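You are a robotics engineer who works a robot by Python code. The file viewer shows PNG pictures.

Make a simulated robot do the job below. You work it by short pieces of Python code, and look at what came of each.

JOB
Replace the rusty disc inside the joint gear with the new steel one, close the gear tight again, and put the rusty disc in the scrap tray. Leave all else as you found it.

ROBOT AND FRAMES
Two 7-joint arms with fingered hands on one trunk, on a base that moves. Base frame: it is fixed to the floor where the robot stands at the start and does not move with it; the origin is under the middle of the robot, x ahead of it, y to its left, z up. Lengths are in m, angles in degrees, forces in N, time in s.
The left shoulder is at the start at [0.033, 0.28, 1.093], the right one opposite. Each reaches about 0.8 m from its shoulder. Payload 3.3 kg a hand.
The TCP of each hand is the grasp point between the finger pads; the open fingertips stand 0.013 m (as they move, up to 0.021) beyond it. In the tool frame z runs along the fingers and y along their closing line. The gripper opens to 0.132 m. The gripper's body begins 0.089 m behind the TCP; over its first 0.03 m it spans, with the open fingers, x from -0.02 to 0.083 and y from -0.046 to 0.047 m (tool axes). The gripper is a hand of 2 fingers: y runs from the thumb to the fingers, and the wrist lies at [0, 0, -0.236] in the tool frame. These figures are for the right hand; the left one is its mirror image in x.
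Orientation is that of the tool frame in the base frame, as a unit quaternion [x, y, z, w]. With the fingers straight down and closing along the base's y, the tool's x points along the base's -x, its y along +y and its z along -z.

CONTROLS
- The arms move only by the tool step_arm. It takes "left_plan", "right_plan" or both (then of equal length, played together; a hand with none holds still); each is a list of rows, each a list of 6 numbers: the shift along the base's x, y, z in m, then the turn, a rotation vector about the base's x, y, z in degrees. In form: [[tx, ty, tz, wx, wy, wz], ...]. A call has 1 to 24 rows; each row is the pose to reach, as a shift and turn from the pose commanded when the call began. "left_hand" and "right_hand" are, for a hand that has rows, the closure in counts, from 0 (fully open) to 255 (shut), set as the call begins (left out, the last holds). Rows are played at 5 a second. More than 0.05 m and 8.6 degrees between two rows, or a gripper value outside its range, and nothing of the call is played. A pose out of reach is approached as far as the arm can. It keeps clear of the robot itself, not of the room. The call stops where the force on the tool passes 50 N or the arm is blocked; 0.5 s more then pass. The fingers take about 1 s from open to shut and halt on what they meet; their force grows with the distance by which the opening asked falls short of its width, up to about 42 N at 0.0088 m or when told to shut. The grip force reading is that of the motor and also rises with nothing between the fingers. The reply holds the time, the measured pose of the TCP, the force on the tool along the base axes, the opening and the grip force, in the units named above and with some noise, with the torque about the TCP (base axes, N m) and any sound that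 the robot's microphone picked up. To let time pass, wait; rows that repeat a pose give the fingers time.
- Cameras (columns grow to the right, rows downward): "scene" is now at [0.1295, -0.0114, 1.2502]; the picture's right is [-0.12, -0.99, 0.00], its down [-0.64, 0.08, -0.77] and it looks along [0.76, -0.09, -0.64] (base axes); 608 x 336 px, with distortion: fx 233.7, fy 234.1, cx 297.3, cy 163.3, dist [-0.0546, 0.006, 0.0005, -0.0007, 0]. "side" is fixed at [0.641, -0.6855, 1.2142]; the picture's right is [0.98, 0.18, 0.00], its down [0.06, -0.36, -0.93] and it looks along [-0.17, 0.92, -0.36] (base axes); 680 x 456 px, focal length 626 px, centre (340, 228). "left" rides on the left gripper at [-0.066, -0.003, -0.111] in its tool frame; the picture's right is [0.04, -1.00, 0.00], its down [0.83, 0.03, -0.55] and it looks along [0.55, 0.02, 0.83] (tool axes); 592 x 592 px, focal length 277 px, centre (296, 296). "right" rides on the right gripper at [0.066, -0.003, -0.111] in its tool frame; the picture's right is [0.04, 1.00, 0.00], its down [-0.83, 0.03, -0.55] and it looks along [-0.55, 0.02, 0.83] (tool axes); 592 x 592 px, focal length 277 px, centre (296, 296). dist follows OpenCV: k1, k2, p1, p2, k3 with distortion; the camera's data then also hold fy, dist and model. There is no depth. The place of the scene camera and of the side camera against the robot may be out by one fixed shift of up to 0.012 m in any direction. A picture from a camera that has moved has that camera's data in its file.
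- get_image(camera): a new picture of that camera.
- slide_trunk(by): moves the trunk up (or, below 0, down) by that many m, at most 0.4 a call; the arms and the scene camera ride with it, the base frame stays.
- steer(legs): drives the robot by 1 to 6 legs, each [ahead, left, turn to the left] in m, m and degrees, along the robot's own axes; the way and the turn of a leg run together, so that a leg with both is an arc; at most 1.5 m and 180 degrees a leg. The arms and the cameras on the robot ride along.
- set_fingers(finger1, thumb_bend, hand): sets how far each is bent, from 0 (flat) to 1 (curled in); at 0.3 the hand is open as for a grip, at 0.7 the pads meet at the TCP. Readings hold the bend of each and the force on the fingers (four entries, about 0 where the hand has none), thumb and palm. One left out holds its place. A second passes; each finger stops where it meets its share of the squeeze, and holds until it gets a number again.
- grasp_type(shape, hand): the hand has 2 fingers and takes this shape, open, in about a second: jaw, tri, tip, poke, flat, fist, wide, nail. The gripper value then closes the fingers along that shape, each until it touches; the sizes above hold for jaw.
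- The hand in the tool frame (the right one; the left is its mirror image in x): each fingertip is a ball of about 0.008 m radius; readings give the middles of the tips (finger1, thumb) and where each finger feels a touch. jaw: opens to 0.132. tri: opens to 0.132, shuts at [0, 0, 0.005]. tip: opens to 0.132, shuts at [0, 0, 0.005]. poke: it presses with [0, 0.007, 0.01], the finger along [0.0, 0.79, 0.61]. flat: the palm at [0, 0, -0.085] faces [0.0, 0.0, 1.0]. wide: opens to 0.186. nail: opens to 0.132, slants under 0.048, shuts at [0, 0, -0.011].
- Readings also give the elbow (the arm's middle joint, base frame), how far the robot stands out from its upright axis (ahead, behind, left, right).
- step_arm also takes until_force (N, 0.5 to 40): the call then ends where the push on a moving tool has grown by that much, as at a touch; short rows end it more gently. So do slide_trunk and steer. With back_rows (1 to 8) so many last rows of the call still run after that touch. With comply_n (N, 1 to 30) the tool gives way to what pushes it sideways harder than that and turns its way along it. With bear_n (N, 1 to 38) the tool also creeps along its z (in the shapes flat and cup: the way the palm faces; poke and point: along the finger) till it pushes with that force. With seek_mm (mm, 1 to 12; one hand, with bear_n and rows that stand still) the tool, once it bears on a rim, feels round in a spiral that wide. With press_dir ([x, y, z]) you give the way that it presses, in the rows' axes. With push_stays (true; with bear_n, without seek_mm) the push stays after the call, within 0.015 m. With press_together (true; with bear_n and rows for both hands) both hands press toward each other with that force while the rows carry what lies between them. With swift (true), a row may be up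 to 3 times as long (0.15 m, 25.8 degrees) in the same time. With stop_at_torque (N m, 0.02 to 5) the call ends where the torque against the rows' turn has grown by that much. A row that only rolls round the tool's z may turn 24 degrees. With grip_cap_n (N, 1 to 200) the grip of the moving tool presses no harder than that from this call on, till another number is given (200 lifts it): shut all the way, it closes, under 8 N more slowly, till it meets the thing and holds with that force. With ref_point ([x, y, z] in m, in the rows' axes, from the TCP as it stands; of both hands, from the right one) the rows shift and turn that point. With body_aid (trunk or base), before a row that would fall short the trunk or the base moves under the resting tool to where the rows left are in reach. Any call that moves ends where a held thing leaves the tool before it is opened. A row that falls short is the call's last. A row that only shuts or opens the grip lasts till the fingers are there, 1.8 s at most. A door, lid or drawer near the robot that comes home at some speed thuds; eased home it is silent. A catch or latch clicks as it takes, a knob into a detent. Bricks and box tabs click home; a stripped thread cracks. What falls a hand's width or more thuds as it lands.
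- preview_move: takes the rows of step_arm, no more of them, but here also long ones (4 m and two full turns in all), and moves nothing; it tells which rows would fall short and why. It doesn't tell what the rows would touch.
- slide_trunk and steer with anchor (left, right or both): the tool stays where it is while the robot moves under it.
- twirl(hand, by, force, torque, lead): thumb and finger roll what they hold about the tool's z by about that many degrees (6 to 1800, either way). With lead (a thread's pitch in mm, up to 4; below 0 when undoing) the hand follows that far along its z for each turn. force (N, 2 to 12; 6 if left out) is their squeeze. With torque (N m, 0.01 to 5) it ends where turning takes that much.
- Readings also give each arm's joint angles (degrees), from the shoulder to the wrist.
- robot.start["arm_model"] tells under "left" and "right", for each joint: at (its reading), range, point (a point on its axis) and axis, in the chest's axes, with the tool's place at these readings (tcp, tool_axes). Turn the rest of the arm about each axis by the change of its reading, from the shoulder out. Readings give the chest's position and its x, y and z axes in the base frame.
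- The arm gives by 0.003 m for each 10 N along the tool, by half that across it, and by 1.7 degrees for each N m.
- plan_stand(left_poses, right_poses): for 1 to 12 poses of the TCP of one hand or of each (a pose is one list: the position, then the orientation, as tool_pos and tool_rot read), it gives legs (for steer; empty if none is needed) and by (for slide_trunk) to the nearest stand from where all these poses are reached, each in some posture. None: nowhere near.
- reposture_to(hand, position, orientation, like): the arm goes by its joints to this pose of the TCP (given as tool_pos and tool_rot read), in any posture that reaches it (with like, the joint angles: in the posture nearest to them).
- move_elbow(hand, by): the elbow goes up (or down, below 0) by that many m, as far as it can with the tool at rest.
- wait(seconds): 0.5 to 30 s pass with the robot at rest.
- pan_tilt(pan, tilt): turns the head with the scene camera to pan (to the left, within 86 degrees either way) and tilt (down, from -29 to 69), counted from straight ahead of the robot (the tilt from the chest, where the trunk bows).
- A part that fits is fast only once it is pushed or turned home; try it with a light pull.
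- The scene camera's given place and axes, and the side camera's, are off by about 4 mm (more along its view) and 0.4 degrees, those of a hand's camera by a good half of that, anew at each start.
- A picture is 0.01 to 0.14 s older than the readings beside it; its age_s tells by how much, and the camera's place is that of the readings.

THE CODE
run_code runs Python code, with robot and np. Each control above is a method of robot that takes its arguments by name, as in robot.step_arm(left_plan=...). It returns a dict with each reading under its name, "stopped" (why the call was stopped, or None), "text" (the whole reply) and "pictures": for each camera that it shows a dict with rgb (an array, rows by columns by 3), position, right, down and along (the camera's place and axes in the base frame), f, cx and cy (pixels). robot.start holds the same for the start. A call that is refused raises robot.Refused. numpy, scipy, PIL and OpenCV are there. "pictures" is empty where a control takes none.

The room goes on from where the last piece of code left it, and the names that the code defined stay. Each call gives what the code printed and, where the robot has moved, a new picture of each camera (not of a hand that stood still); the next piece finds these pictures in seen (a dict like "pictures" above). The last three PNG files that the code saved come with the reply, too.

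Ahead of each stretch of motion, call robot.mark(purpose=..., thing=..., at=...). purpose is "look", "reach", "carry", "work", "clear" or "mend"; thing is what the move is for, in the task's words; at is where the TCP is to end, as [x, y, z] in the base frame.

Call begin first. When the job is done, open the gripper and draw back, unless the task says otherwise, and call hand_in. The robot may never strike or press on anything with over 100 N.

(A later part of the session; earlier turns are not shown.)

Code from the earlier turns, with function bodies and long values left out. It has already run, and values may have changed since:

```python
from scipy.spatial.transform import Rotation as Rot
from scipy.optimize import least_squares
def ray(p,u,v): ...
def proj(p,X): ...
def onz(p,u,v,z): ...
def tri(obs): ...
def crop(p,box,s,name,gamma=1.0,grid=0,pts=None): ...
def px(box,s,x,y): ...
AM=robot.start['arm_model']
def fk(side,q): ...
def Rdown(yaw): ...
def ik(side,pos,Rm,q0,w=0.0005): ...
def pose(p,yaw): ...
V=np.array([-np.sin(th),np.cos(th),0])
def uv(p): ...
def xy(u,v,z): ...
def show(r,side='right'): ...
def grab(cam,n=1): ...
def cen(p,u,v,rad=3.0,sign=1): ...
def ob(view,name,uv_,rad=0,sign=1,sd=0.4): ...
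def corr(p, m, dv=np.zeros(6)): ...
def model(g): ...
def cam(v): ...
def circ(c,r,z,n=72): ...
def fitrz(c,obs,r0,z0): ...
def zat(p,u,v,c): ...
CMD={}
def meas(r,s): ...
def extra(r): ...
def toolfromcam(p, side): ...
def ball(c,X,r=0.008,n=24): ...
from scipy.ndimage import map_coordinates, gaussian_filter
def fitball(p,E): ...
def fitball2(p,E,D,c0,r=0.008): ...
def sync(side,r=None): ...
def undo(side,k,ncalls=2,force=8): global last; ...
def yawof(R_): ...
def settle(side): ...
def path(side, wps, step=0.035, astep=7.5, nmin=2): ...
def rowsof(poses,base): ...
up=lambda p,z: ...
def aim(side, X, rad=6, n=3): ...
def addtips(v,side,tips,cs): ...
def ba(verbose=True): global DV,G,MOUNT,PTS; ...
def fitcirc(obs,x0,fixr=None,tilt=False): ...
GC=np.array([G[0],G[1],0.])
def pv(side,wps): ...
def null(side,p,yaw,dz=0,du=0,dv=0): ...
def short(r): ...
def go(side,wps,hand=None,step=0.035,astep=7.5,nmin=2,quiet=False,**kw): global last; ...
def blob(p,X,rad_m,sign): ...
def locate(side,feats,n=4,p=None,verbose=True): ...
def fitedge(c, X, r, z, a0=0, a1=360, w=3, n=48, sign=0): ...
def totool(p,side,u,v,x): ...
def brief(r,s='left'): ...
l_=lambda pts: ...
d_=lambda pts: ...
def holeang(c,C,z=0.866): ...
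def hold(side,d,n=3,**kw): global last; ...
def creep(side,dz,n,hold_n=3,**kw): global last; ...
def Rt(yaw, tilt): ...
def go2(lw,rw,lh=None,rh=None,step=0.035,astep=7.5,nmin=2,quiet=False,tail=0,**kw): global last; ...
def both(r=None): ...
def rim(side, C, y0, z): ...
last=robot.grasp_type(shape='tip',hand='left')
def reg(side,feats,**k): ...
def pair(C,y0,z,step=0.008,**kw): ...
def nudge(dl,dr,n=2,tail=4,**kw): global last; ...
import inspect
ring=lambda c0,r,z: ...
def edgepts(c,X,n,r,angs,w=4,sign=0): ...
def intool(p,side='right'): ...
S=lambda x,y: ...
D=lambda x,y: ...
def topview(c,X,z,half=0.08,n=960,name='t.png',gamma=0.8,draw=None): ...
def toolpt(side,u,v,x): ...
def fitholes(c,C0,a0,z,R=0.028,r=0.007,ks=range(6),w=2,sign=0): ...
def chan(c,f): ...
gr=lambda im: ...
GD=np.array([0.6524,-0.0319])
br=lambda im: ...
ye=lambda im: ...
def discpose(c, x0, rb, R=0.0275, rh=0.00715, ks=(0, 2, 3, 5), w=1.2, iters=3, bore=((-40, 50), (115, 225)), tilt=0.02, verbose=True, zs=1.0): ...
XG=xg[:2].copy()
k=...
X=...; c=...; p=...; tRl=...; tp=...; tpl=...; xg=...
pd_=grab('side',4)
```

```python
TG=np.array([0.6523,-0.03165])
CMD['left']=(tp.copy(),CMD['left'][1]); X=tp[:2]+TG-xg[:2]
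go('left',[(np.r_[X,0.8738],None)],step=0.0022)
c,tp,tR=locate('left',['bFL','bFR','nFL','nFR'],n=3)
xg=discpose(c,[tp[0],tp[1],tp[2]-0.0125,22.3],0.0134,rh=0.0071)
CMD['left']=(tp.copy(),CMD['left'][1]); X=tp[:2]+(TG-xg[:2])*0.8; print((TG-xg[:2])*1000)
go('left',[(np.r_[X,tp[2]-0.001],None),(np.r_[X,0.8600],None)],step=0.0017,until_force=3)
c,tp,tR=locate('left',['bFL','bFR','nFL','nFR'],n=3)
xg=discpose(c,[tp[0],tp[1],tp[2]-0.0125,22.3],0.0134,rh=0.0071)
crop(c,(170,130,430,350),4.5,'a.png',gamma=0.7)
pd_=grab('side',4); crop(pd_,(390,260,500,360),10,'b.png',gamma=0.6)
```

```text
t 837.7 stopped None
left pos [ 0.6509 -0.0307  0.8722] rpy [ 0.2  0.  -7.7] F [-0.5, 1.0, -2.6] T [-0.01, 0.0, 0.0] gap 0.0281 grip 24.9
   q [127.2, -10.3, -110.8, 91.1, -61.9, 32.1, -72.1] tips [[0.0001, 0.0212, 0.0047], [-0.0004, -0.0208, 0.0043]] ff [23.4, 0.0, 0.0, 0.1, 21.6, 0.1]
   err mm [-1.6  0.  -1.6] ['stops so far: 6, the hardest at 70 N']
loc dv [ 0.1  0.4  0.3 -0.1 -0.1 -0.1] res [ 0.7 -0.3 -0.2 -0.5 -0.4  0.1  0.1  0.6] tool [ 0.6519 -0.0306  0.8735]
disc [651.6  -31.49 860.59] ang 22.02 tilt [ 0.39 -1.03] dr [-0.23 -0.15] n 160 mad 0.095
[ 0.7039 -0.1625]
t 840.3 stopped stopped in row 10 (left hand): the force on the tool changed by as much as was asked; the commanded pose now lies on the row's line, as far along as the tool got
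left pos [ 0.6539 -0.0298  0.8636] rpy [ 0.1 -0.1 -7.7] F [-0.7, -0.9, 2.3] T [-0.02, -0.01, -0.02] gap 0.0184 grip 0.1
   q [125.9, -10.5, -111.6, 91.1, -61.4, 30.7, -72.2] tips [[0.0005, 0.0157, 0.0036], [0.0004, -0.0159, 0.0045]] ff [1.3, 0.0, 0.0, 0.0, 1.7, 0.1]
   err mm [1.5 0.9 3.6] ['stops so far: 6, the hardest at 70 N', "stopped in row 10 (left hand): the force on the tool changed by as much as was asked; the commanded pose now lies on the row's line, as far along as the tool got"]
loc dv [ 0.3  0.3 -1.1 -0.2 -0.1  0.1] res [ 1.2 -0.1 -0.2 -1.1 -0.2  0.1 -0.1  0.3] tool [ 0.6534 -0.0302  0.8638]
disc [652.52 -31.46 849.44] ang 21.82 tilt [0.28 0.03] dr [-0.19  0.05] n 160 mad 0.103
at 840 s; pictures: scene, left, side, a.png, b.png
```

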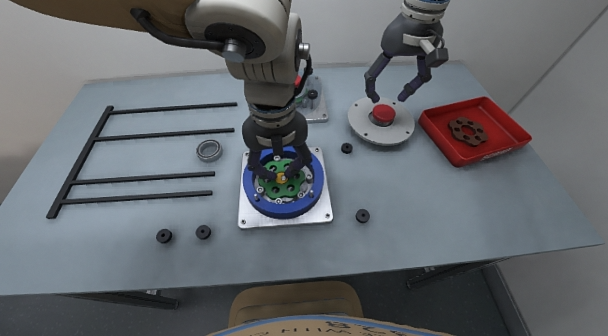

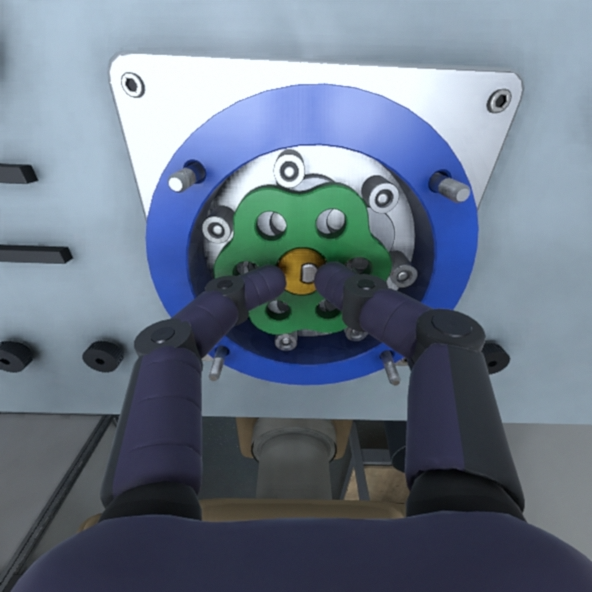

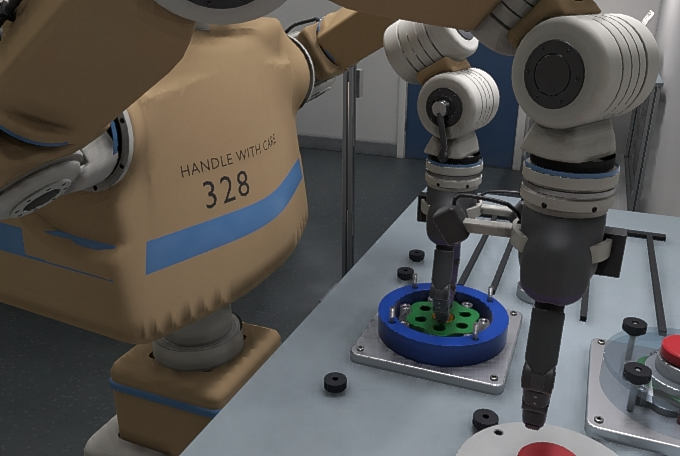

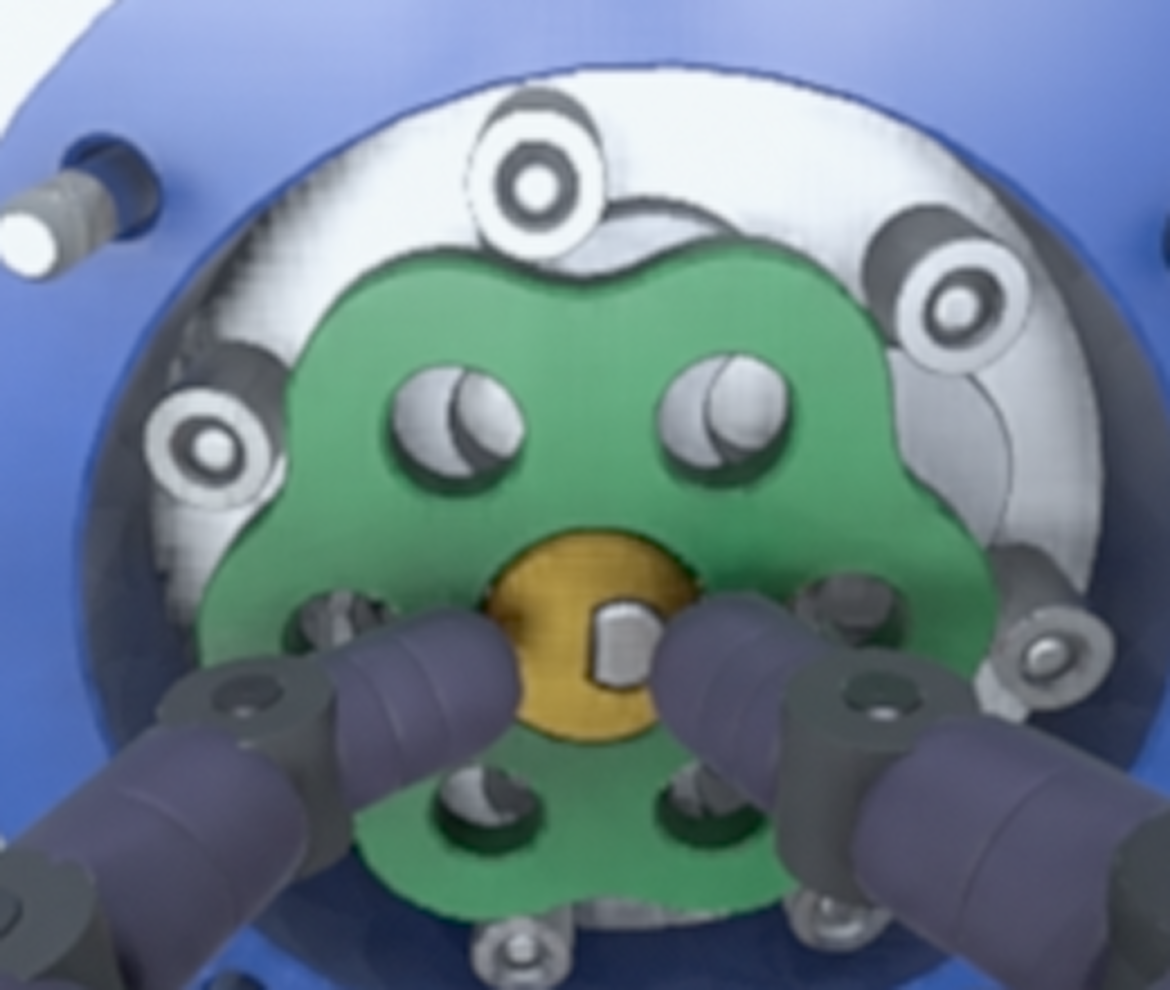

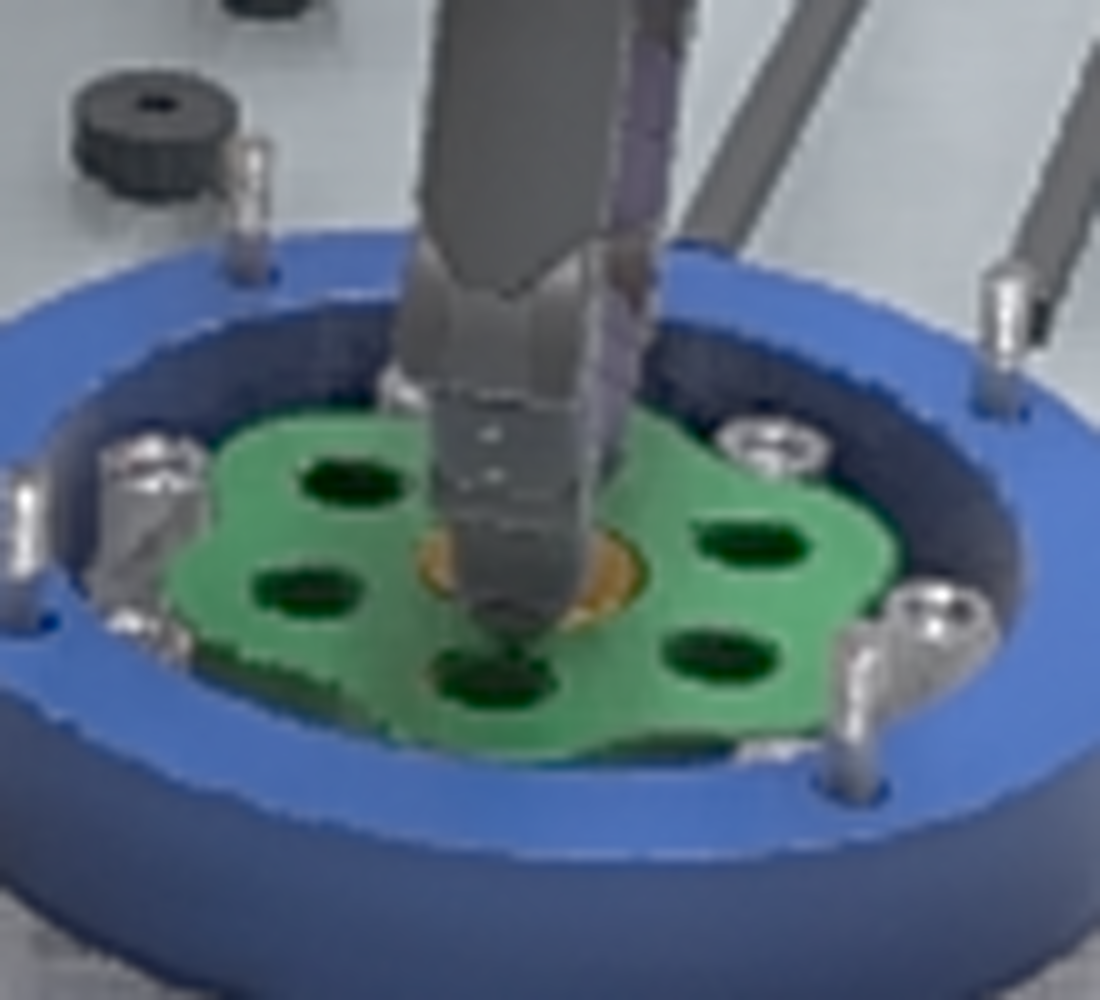

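```python
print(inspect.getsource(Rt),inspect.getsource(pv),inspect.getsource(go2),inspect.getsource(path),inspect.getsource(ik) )
CMD['left']=(tp.copy(),CMD['left'][1]); CMD['right']=(meas(last,'right')[0],CMD['right'][1])
PMc=xy(0.782,-0.123,0.874)
for yw in (77.8,-102.2):
    print(yw,pv('right',[(PMc+[0,0,0.04],yw/2),(PMc+[0,0,0.03],yw),(PMc,yw),(PMc+[0,0,0.07],yw),(np.r_[GC[:2],0.945],yw),(np.r_[GC[:2],0.885],yw)]))
print(last['right_joint angles'],last['left_joint angles'])
```

```text
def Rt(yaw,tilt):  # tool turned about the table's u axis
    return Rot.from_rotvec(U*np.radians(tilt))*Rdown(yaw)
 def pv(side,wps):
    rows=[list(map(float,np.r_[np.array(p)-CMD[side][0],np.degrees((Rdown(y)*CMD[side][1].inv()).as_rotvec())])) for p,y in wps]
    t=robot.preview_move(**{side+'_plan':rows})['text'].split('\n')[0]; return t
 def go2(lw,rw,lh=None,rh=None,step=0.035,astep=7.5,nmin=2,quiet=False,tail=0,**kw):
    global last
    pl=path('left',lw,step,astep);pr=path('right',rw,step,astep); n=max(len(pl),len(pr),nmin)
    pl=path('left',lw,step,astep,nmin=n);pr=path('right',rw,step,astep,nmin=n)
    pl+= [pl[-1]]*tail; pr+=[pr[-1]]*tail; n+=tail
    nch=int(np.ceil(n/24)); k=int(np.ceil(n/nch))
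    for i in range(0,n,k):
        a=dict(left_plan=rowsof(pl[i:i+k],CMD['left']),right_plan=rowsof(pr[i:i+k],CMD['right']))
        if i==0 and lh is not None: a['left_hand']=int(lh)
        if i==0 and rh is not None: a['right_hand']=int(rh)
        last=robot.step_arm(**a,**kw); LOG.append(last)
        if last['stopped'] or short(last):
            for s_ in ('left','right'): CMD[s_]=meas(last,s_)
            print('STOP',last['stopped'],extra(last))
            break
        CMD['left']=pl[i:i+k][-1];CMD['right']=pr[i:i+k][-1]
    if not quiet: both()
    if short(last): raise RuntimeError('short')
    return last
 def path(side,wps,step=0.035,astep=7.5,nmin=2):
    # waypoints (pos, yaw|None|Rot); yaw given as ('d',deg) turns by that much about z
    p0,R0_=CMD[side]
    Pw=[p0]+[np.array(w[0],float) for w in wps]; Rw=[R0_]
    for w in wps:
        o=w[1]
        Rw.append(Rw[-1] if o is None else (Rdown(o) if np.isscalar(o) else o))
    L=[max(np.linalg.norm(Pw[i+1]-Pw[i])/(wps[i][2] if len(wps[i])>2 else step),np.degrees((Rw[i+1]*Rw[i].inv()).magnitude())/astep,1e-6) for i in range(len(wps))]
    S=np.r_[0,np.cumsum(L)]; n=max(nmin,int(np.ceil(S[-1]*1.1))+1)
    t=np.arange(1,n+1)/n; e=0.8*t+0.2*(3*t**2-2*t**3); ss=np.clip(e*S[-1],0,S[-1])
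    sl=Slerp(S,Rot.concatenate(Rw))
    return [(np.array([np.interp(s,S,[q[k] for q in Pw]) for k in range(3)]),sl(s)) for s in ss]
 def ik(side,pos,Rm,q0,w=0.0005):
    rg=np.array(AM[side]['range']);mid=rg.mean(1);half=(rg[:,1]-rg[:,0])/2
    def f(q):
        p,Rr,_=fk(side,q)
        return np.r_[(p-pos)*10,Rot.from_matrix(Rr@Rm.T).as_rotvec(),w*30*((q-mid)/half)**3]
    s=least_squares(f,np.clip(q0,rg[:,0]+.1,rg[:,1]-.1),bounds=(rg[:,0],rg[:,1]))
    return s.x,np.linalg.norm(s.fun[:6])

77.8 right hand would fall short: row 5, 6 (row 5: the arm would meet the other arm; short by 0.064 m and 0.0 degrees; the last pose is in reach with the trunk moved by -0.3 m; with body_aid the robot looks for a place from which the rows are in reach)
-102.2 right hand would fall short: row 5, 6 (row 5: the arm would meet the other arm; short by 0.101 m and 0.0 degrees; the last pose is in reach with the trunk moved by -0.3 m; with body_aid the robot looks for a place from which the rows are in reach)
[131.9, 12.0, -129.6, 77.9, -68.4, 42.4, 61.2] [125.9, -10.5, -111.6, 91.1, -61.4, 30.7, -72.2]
at 840 s; pictures: scene, side
```

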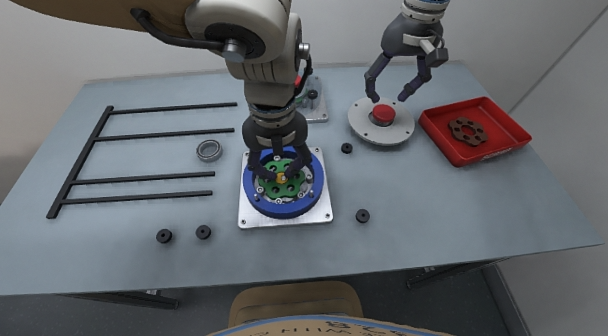

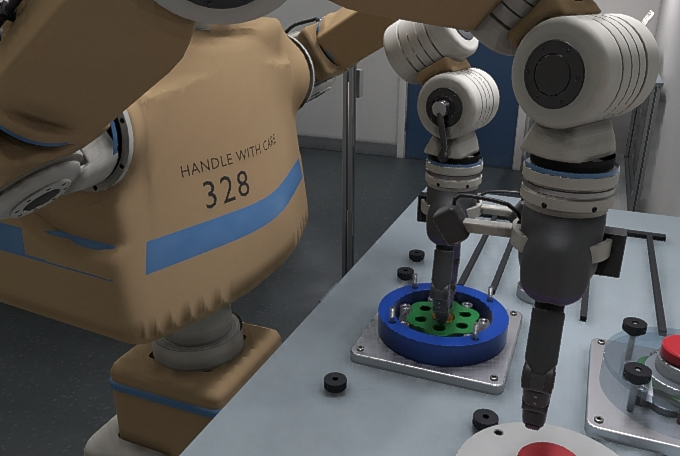

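```python
print(AM['left']['range'],AM['right']['range'])
qL=np.array(last['left_joint angles']); qR=np.array(last['right_joint angles'])
for yw,tl in ((77.8,-35),(77.8,-45),(-102.2,-40),(-12.2,-40)):
    q0=qL.copy(); q0[6]-=0
    best=min((ik('left',xy(0.644,0.152,0.878),Rt(yw,tl).as_matrix(),np.r_[qL[:6],q7]) for q7 in (-160,-70,20)),key=lambda s:s[1]+1e-4*abs(s[0][6]))
    print(yw,tl,np.round(best[0],1),round(best[1],4))
for z in (0.885,0.945):
    print(np.round(ik('right',np.r_[GC[:2],z],Rdown(77.8).as_matrix(),np.array([127,-11,-108,87,-66,34,12.]))[0],1))
def pvR(side,wps):
    rows=[list(map(float,np.r_[np.array(p)-CMD[side][0],np.degrees((R_*CMD[side][1].inv()).as_rotvec())])) for p,R_ in wps]
    return robot.preview_move(**{side+'_plan':rows})['text'].split('\n')[0]
print(pvR('left',[(xy(0.644,0.11,0.91),Rdown(-8)),(xy(0.644,0.28,0.93),Rt(40,-20)),(xy(0.644,0.27,0.93),Rt(77.8,-40)),(xy(0.644,0.152,0.878),Rt(77.8,-40))]))
```

```text
[[-66.0, 170.0], [-23.0, 147.0], [-147.0, 147.0], [2.0, 144.0], [-84.0, 84.0], [-115.0, 115.0], [-172.0, 172.0]] [[-66.0, 170.0], [-23.0, 147.0], [-147.0, 147.0], [2.0, 144.0], [-84.0, 84.0], [-115.0, 115.0], [-172.0, 172.0]]
77.8 -35 [ 147.5   -6.2 -117.    11.6   -0.1    8.8   41. ] 3.8412
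77.8 -45 [ 146.2   -5.9 -108.8   11.6   -0.1    8.    45.5] 3.7802
-102.2 -40 [ 146.8   -6.  -112.8   11.6   -0.1    8.3 -136.6] 3.8113
-12.2 -40 [ 146.8   -6.  -112.9   11.6   -0.1    8.4  -46.5] 3.8112
[ 152.3   -8.6 -147.    11.6   -3.1   10.6   21.2]
[ 153.5   -8.2 -147.    11.6   -2.7    8.8   21.3]
every row is in reach
at 840 s; pictures: scene, side
```

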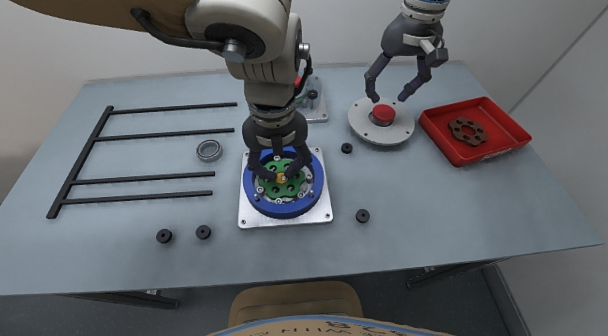

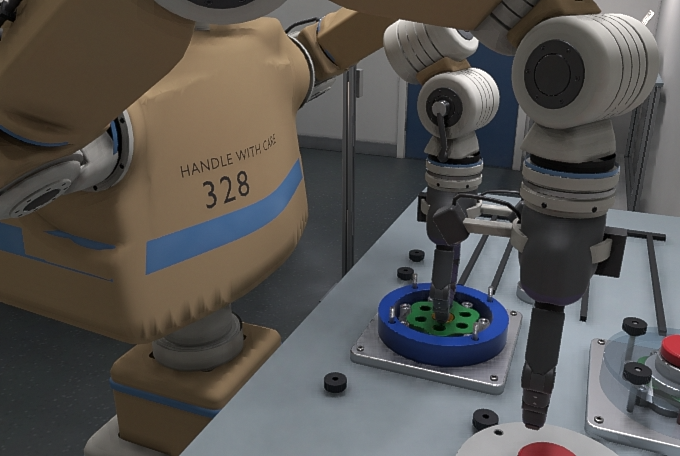

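```python
robot.mark(purpose='reach',thing='red cap on the hub, to bring hub and cover back',at=PMc.tolist())
MC=np.array([0.7378,-0.2872])
RL=Rt(77.8,-40)
go2([(np.r_[tp[:2],0.905],None,0.02),(xy(0.644,0.20,0.925),Rt(25,-15)),(xy(0.644,0.30,0.905),RL)],[(np.r_[MC,0.90],77.8)],rh=128)
p=grab('right',6); c=corr(p,MOUNT['right']); tp,tR=toolfromcam(p,'right'); print(tp,(tR*Rdown(0).inv()).as_euler('xyz',degrees=True))
print('cap',fitedge(c,MC,0.0245,0.8725,a0=77.8-70,a1=77.8+70,w=3),'cover',fitedge(c,MC,0.0746,0.8535,a0=77.8+100,a1=77.8+260,w=4))
topview(c,MC,0.8535,half=0.085,name='a.png')
cs=corr(grab('scene',8),MOUNT['scene']); xs=discpose(cs,[*GD,0.8497,22.3],0.0134,ks=range(6),bore=((0,360),),w=2,zs=0.0003,tilt=0.003); topview(cs,GC,0.8497,half=0.065,name='b.png');
```

```text
844.4 left uv [0.6444 0.2998 0.9023] Fuv [-0.5  0.8 -0.6] T [0.03, -0.02, 0.02] gap 0.0194 ff 0.0 0.0 touch [] None
844.4 right uv [ 0.7836 -0.1229  0.9016] Fuv [-0.3 -1.2  0. ] T [0.02, 0.0, 0.01] gap 0.0655 ff 0.0 0.0 touch [] None
[ 0.738  -0.2855  0.9008] [ 0.0278 -0.005  77.7076]
cap (array([ 0.7387, -0.2872,  0.0242]), np.float64(0.0443068635426376)) cover (array([ 0.7403, -0.2873,  0.0733]), np.float64(0.06748859753896719))
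disc [652.84 -31.92 849.84] ang 22.2 tilt [-0.08  0.7 ] dr [-0.08 -1.29] n 252 mad 0.224
at 844 s; pictures: scene, right, left, side, a.png, b.png
```

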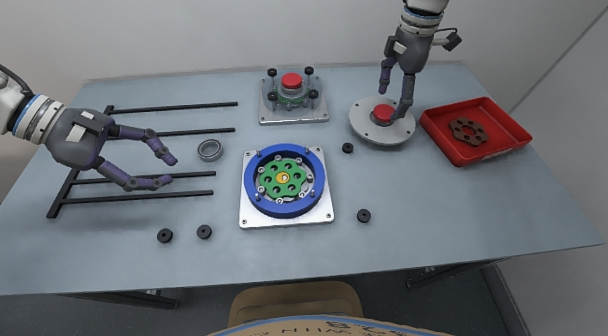

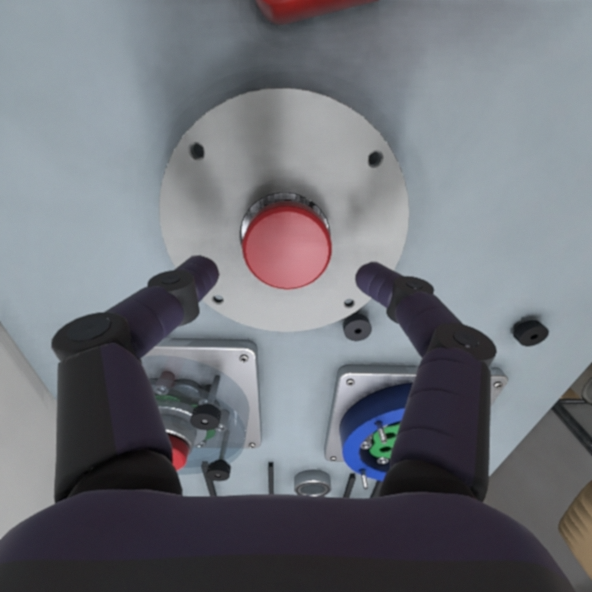

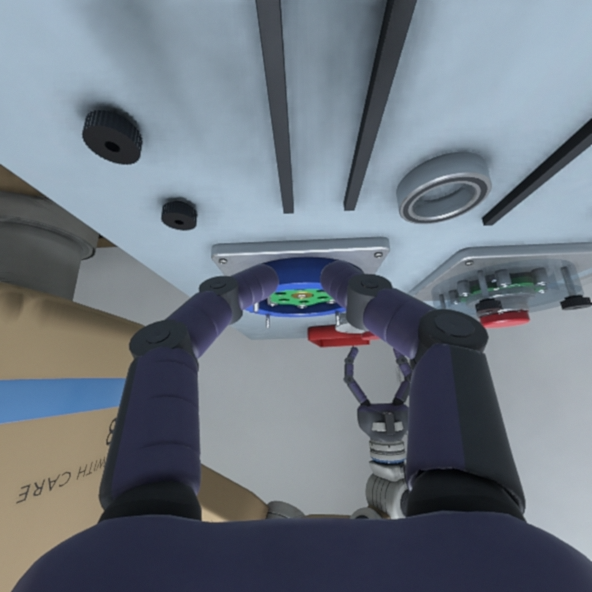

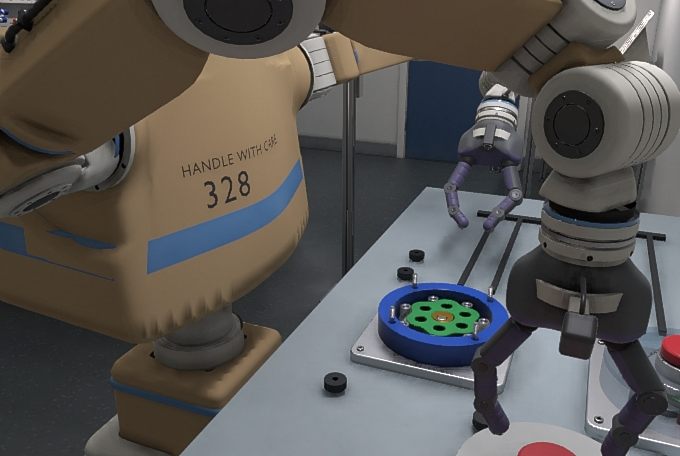

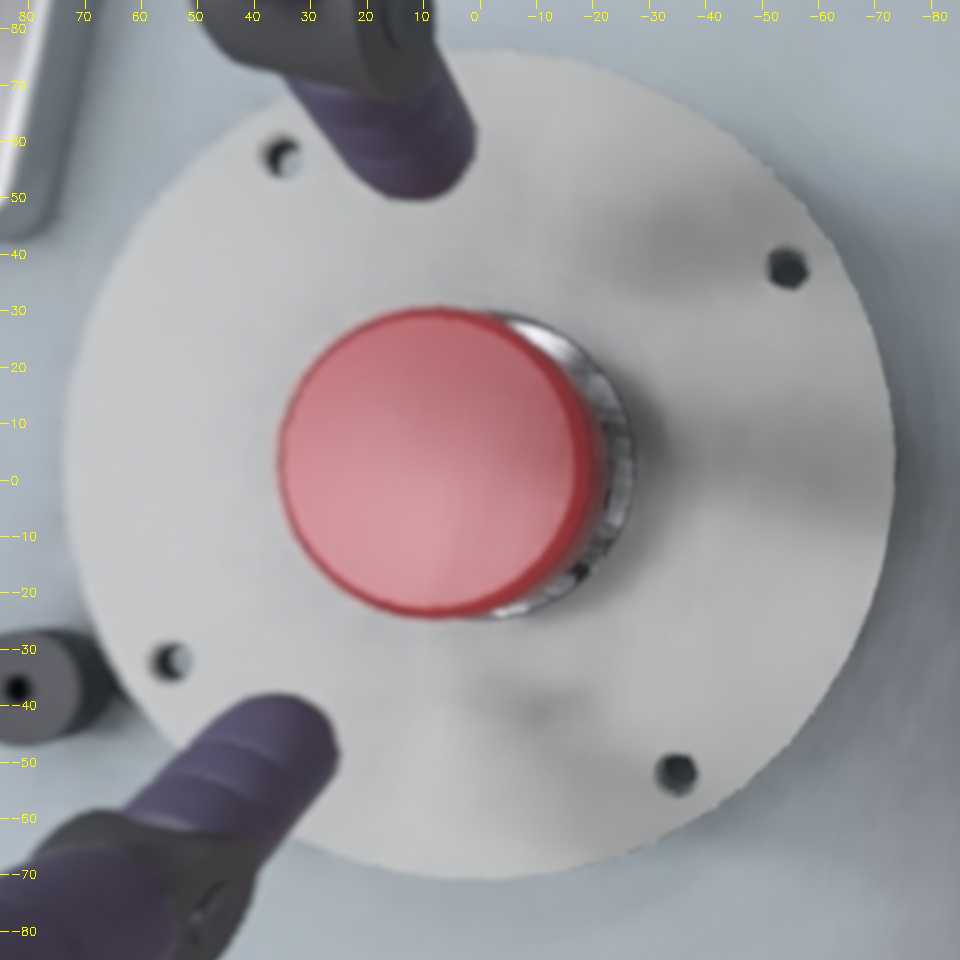

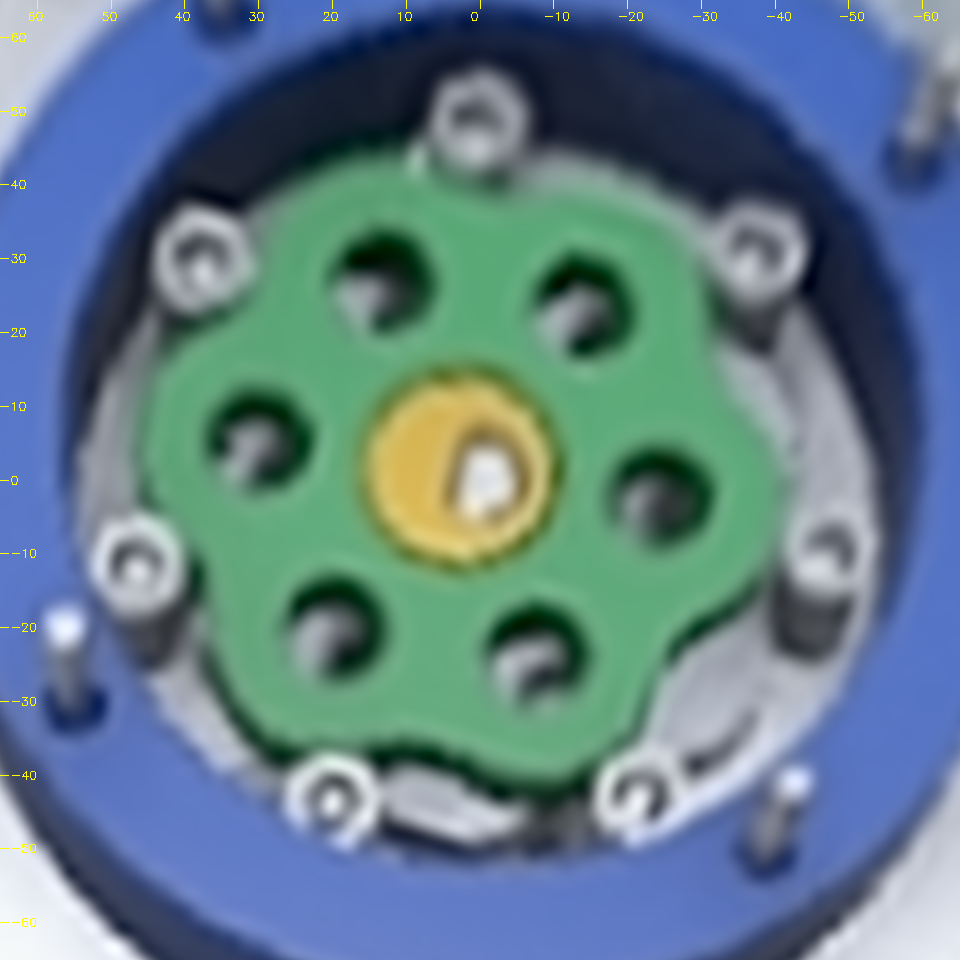

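```python
CMD['right']=(tp.copy(),CMD['right'][1])
X=np.array([0.7389,-0.2861])
go('right',[(np.r_[X,0.882],None,0.012),(np.r_[X,0.8705],None,0.005)])
hold('right',[0,0,0],3,right_hand=255,grip_cap_n=24)
p=grab('right',4); c=corr(p,MOUNT['right']); tp,tR=toolfromcam(p,'right')
def coverpose(c,x0,angs=None,verbose=True,tilt=0.02):
    # x: cx,cy,cz,yaw of hole pattern(deg),rx,ry ; uses rim and the four holes
    im=np.asarray(c['rgb'],float); x=np.array(list(x0)+[0,0][:6-len(x0)],float); RH=0.0658
    for it in range(3):
        M=Rot.from_rotvec([x[4],x[5],0]).as_matrix(); obs=[]
        for k,RR,r,an,w in [(k,RH,0.0035,np.arange(0,360,15),1.0) for k in HK]+[(0,0,0.0746,angs,1.5)]:
            a0=np.radians(x[3]+45+90*k); C=RR*np.array([np.cos(a0),np.sin(a0),0])
            for a_ in np.radians(an):
                rs=r+np.linspace(-w,w,41)*1e-3*(2.2 if it==0 else 1); P=x[:3]+(C+np.outer(rs,[np.cos(a_),np.sin(a_),0]))@M.T
                q=proj(c,P); pr=np.stack([map_coordinates(im[...,j],[q[:,1],q[:,0]],order=1) for j in range(3)])
                d=np.linalg.norm(np.gradient(gaussian_filter(pr,(0,3)),axis=1),axis=0); i=d.argmax()
                if 3<i<37: obs.append((k,RR,r,*ray(c,*q[i])))
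        K=np.array([o[0] for o in obs]);RR=np.array([o[1] for o in obs]);rr=np.array([o[2] for o in obs]);O=np.array([o[3] for o in obs]);Dd=np.array([o[4] for o in obs])
        def f(y):
            M=Rot.from_rotvec([y[4],y[5],0]).as_matrix(); n=M[:,2]; P=O+Dd*(((y[:3]-O)@n)/(Dd@n))[:,None]; L=(P-y[:3])@M; a0=np.radians(y[3]+45+90*K)
            return np.r_[(np.hypot(L[:,0]-RR*np.cos(a0),L[:,1]-RR*np.sin(a0))-rr-np.where(RR>0,y[6],0))*1000,y[4:6]/tilt*0.15]
        s=least_squares(f,np.r_[x,0],x_scale=[1e-3,1e-3,1e-3,1,.01,.01,1e-3],loss='cauchy',f_scale=0.15); x=s.x[:6]
    if verbose: print('cover',np.round(x[:3]*1000,2),'yaw',round(x[3],2),'tilt',np.round(np.degrees(x[4:]),2),'dr',round(s.x[6]*1000,2),'n',len(obs),'mad',round(np.median(np.abs(s.fun)),3))
    return x
HK=(2,3); ANG=77.8+np.r_[np.arange(-20,21,4),np.arange(80,281,4)]
print([np.round((np.hypot(*(PTS[k][:2]-GC[:2]))*1000,np.degrees(np.arctan2(*(PTS[k][:2]-GC[:2])[::-1]))),2) for k in ('nFL','nNL','nNR','nFR')])
xc=coverpose(c,[tp[0]+0.0016,tp[1],tp[2]-0.0198,-12.4],ANG); print((xc[:3]-tp)*1000)
print('cap',(fitedge(c,tp,0.0245,tp[2]-0.0005,a0=77.8-60,a1=77.8+60,w=3)[0]-np.r_[tp[:2],0])*1000)
```

```text
t 846.1 stopped None
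right pos [ 0.74   -0.2862  0.8699] rpy [ 0.2  0.  77.6] F [0.1, 0.4, 0.3] T [0.01, 0.01, -0.01] gap 0.0655 grip 0.0
   q [122.1, 13.3, -128.1, 73.6, -67.9, 35.0, -31.8] tips [[0.0002, 0.0416, 0.0049], [0.0003, -0.0417, 0.0055]] ff [0.0, 0.1, 0.1, 0.0, 0.0, 0.0]
   err mm [ 1.1 -0.1 -0.6] ['stops so far: 6, the hardest at 70 N']
848.2 pos [0.7392, -0.2885, 0.8705] rpy [ 0.2  0.  77.6] mF [0.11, 0.23, -0.08] T [0.0, 0.03, -0.03] gap 0.0438 grip 24.4 ff 22.8 23.3
     tips [[0.5, 31.1, 4.6], [0.6, -28.5, 3.7]] touch [[0.2, 25.6, 5.0], [-0.9, -23.2, 4.0]] None
[array([65.87, 32.81]), array([ 65.87, 122.81]), array([  65.87, -147.19]), array([ 65.87, -57.19])]
cover [ 739.94 -286.61  851.25] yaw -12.39 tilt [-0.19 -0.18] dr 0.53 n 110 mad 0.094
[  0.6343   0.5123 -18.394 ]
cap [-0.9188  1.1481 24.9083]
at 848 s; pictures: scene, right, side
```

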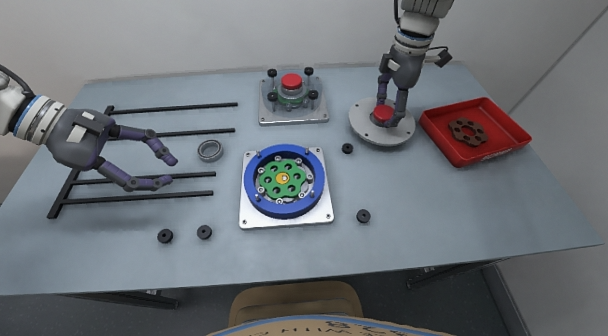

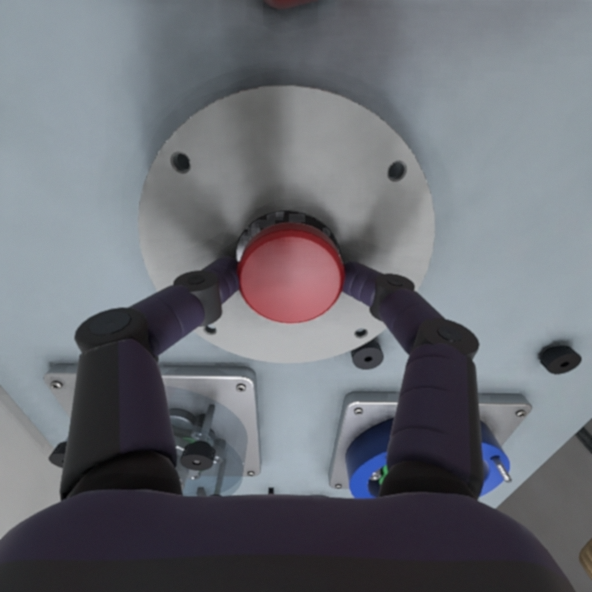

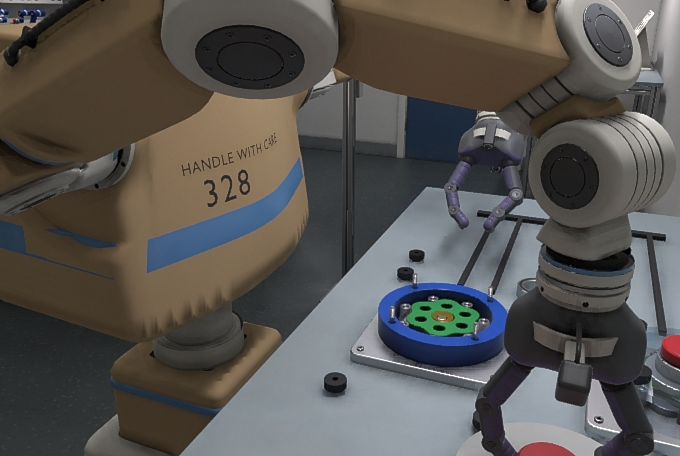

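```python
CMD['right']=(tp.copy(),tR); YW=(tR*Rdown(0).inv()).as_euler('xyz',degrees=True)[2]+0.2
X=GC[:2]-[0.0006,0.0004]
robot.mark(purpose='carry',thing='hub and cover, back onto the gear',at=[X[0],X[1],0.886])
go('right',[(np.r_[tp[:2],0.878],None,0.004),(np.r_[tp[:2],0.905],YW,0.012),(xy(0.765,-0.108,0.935),YW,0.018),(xy(0.69,-0.02,0.945),YW,0.028),(xy(0.647,0.092,0.945),YW,0.028),(np.r_[X,0.932],YW,0.01),(np.r_[X,0.909],YW,0.009)])
c,tp,tR=locate('right',['bNR','bFR'],n=4)
xc=coverpose(c,[tp[0]+0.0006,tp[1],tp[2]-0.0198,-12.2],ANG); print((xc[:3]-tp)*1000)
print('cap',(fitedge(c,tp,0.0245,tp[2]-0.0005,a0=77.8-60,a1=77.8+60,w=3)[0]-np.r_[tp[:2],0])*1000)
pd_=grab('side',4); cd=corr(pd_,MOUNT['side'],DV['D0']); crop(pd_,(360,235,530,385),6,'a.png',gamma=0.7)
pl_=grab('left',4); crop(pl_,(220,250,380,370),7,'b.png',gamma=0.7)
ps=grab('scene',4); crop(ps,(230,120,340,235),8,'c.png',gamma=0.7)
```

```text
t 853.3 stopped None
right pos [ 0.6513 -0.0335  0.9118] rpy [ 0.2 -0.1 77.9] F [-0.6, -0.8, -5.0] T [-0.03, 0.02, -0.01] gap 0.0437 grip 24.2
   q [130.8, -10.7, -107.5, 87.2, -65.9, 37.4, 10.4] tips [[0.0005, 0.0311, 0.0046], [0.0006, -0.0285, 0.0037]] ff [22.7, 0.0, 0.0, 0.0, 22.7, 0.0]
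   err mm [0.4 1.5 2.8] ['stops so far: 6, the hardest at 70 N']
loc dv [-0.8 -0.4  0.4 -0.1  0.1  0.1] res [ 0.2 -0.1 -0.1  0.1] tool [ 0.6495 -0.0334  0.9103]
cover [650.02 -33.05 891.04] yaw -11.79 tilt [ 0.48 -0.8 ] dr -0.07 n 110 mad 0.081
[  0.5524   0.3514 -19.2256]
cap [-0.8528  1.1727 24.6147]
at 853 s; pictures: scene, right, side, a.png, b.png, c.png
```

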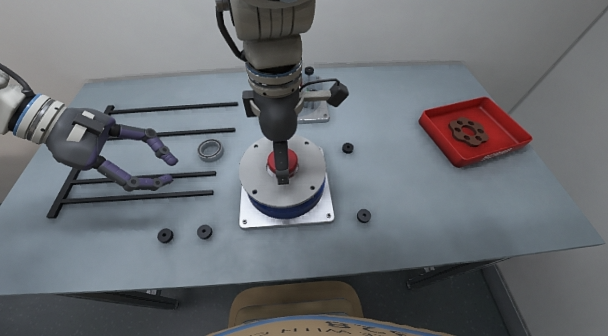

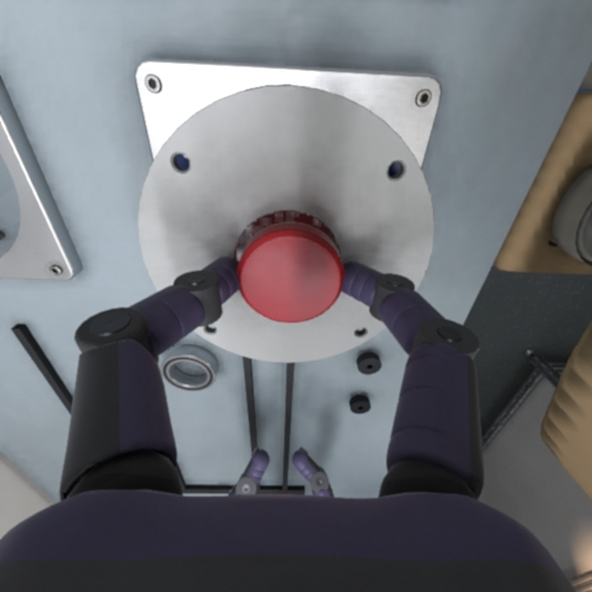

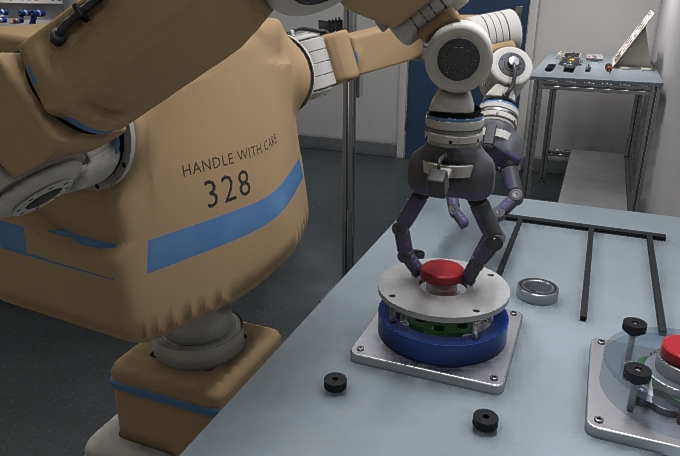

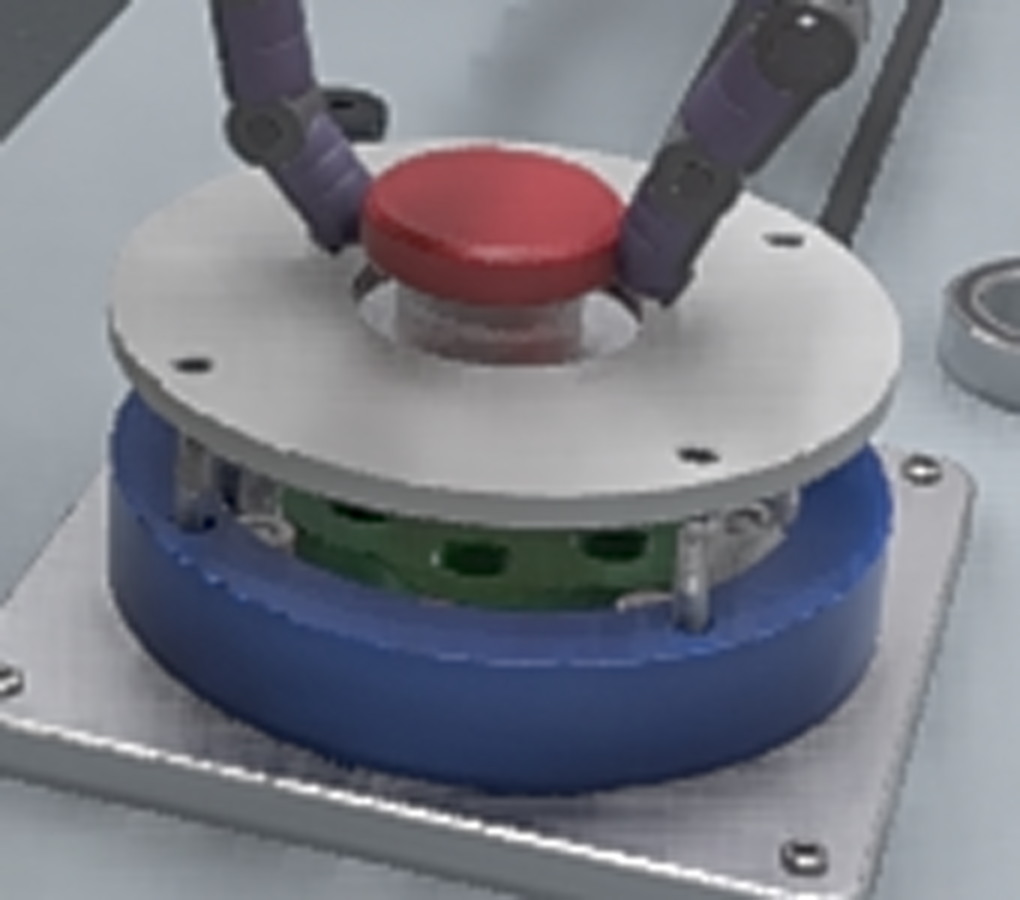

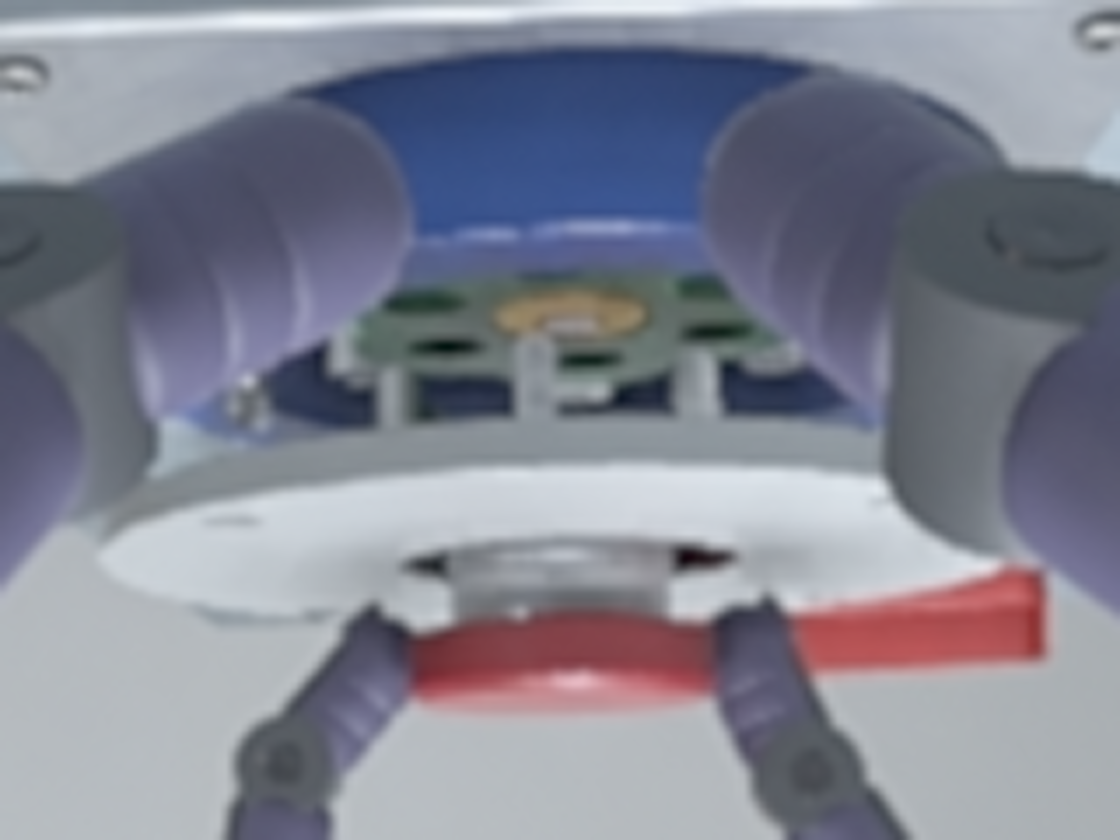

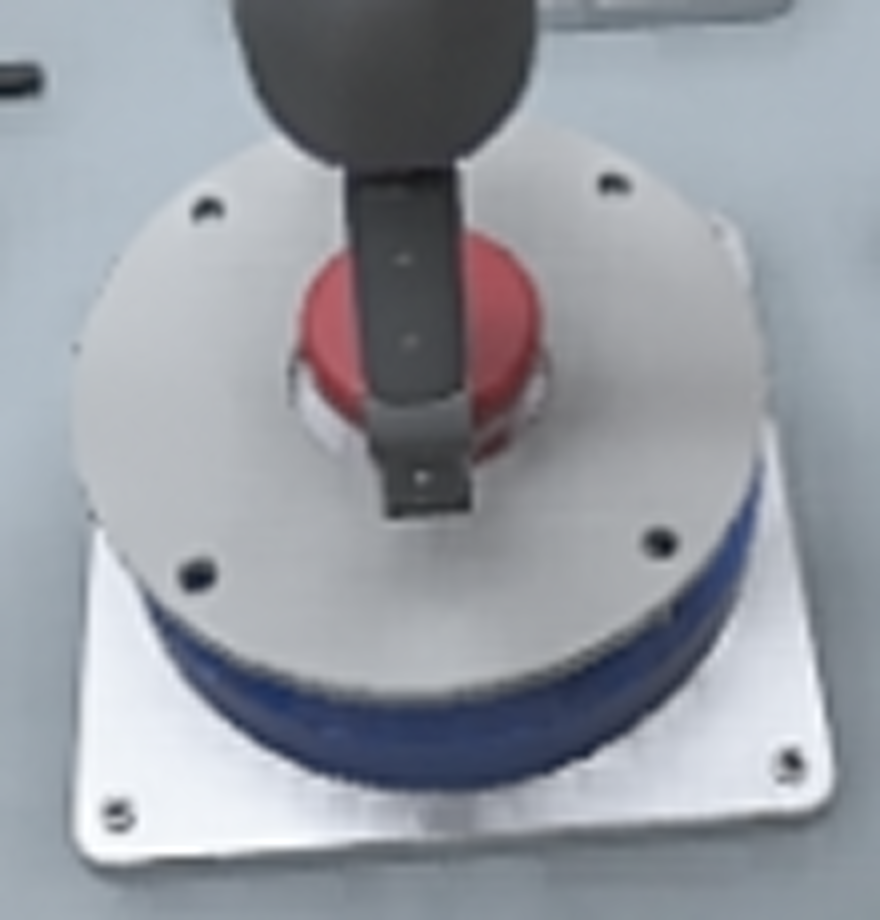

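```python
CMD['right']=(tp.copy(),CMD['right'][1])
Rn=Rot.from_rotvec([0,0,np.radians(-12.19-xc[3])])*CMD['right'][1]
X=tp[:2]+GC[:2]-xc[:2]
go('right',[(np.r_[X,0.9062],Rn)],step=0.0025)
c,tp,tR=locate('right',['bNR','bFR'],n=3)
xc=coverpose(c,[tp[0]+0.0006,tp[1],tp[2]-0.0198,-12.2],ANG); print((xc[:3]-tp)*1000)
CMD['right']=(tp.copy(),CMD['right'][1])
Rn=Rot.from_rotvec([0,0,np.radians(-12.19-xc[3])*0.7])*CMD['right'][1]
X=tp[:2]+(GC[:2]-xc[:2])*0.85
go('right',[(np.r_[X,tp[2]-0.0005],Rn),(np.r_[X,0.883],Rn)],step=0.0017,until_force=2.8)
c,tp,tR=locate('right',['bNR','bFR'],n=3)
xc=coverpose(c,[tp[0]+0.0006,tp[1],tp[2]-0.0198,-12.2],ANG); print((xc[:3]-tp)*1000)
pd_=grab('side',4); crop(pd_,(360,235,530,385),6,'a.png',gamma=0.7)
pl_=grab('left',4); crop(pl_,(220,250,380,370),7,'b.png',gamma=0.7)
```

```text
t 854.2 stopped None
right pos [ 0.6526 -0.0366  0.9065] rpy [ 0.3 -0.2 77.3] F [-0.5, -0.9, -5.3] T [-0.04, -0.02, 0.02] gap 0.0437 grip 23.9
   q [130.2, -10.4, -107.8, 87.6, -65.8, 36.7, 10.8] tips [[0.0005, 0.0311, 0.0046], [0.0006, -0.0285, 0.0037]] ff [22.7, 0.0, 0.1, 0.0, 22.7, 0.1]
   err mm [ 1.7 -1.6  0.3] ['stops so far: 6, the hardest at 70 N']
loc dv [-0.1  1.   0.3  0.1  0.   0.2] res [ 0.2 -0.1 -0.1  0.2] tool [ 0.6503 -0.0357  0.906 ]
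cover [650.92 -35.34 886.77] yaw -12.34 tilt [ 0.58 -0.66] dr -0.09 n 110 mad 0.08
[  0.5728   0.361  -19.212 ]
t 858.3 stopped stopped in row 17 (right hand): the force on the tool changed by as much as was asked; the commanded pose now lies on the row's line, as far along as the tool got
right pos [ 0.6531 -0.0376  0.886 ] rpy [ 0.3 -0.2 77.3] F [-0.6, 1.8, -3.0] T [-0.03, 0.02, -0.01] gap 0.0438 grip 24.6
   q [127.3, -10.7, -108.8, 88.2, -64.8, 33.6, 11.5] tips [[0.0005, 0.0311, 0.0046], [0.0003, -0.0275, 0.0046]] ff [23.0, 0.0, 0.1, 0.0, 22.7, 0.0]
   err mm [ 2.3 -2.5  3. ] ['stops so far: 6, the hardest at 70 N', "stopped in row 17 (right hand): the force on the tool changed by as much as was asked; the commanded pose now lies on the row's line, as far along as the tool got"]
loc dv [ 0.8  1.3  0.6  0.1 -0.1 -0.1] res [ 0.1  0.2 -0.2 -0. ] tool [ 0.652  -0.0357  0.8848]
cover [651.78 -34.88 865.92] yaw -12.16 tilt [-0.09 -0.39] dr 0.6 n 110 mad 0.079
[ -0.2457   0.7702 -18.8544]
at 858 s; pictures: scene, right, side, a.png, b.png
```

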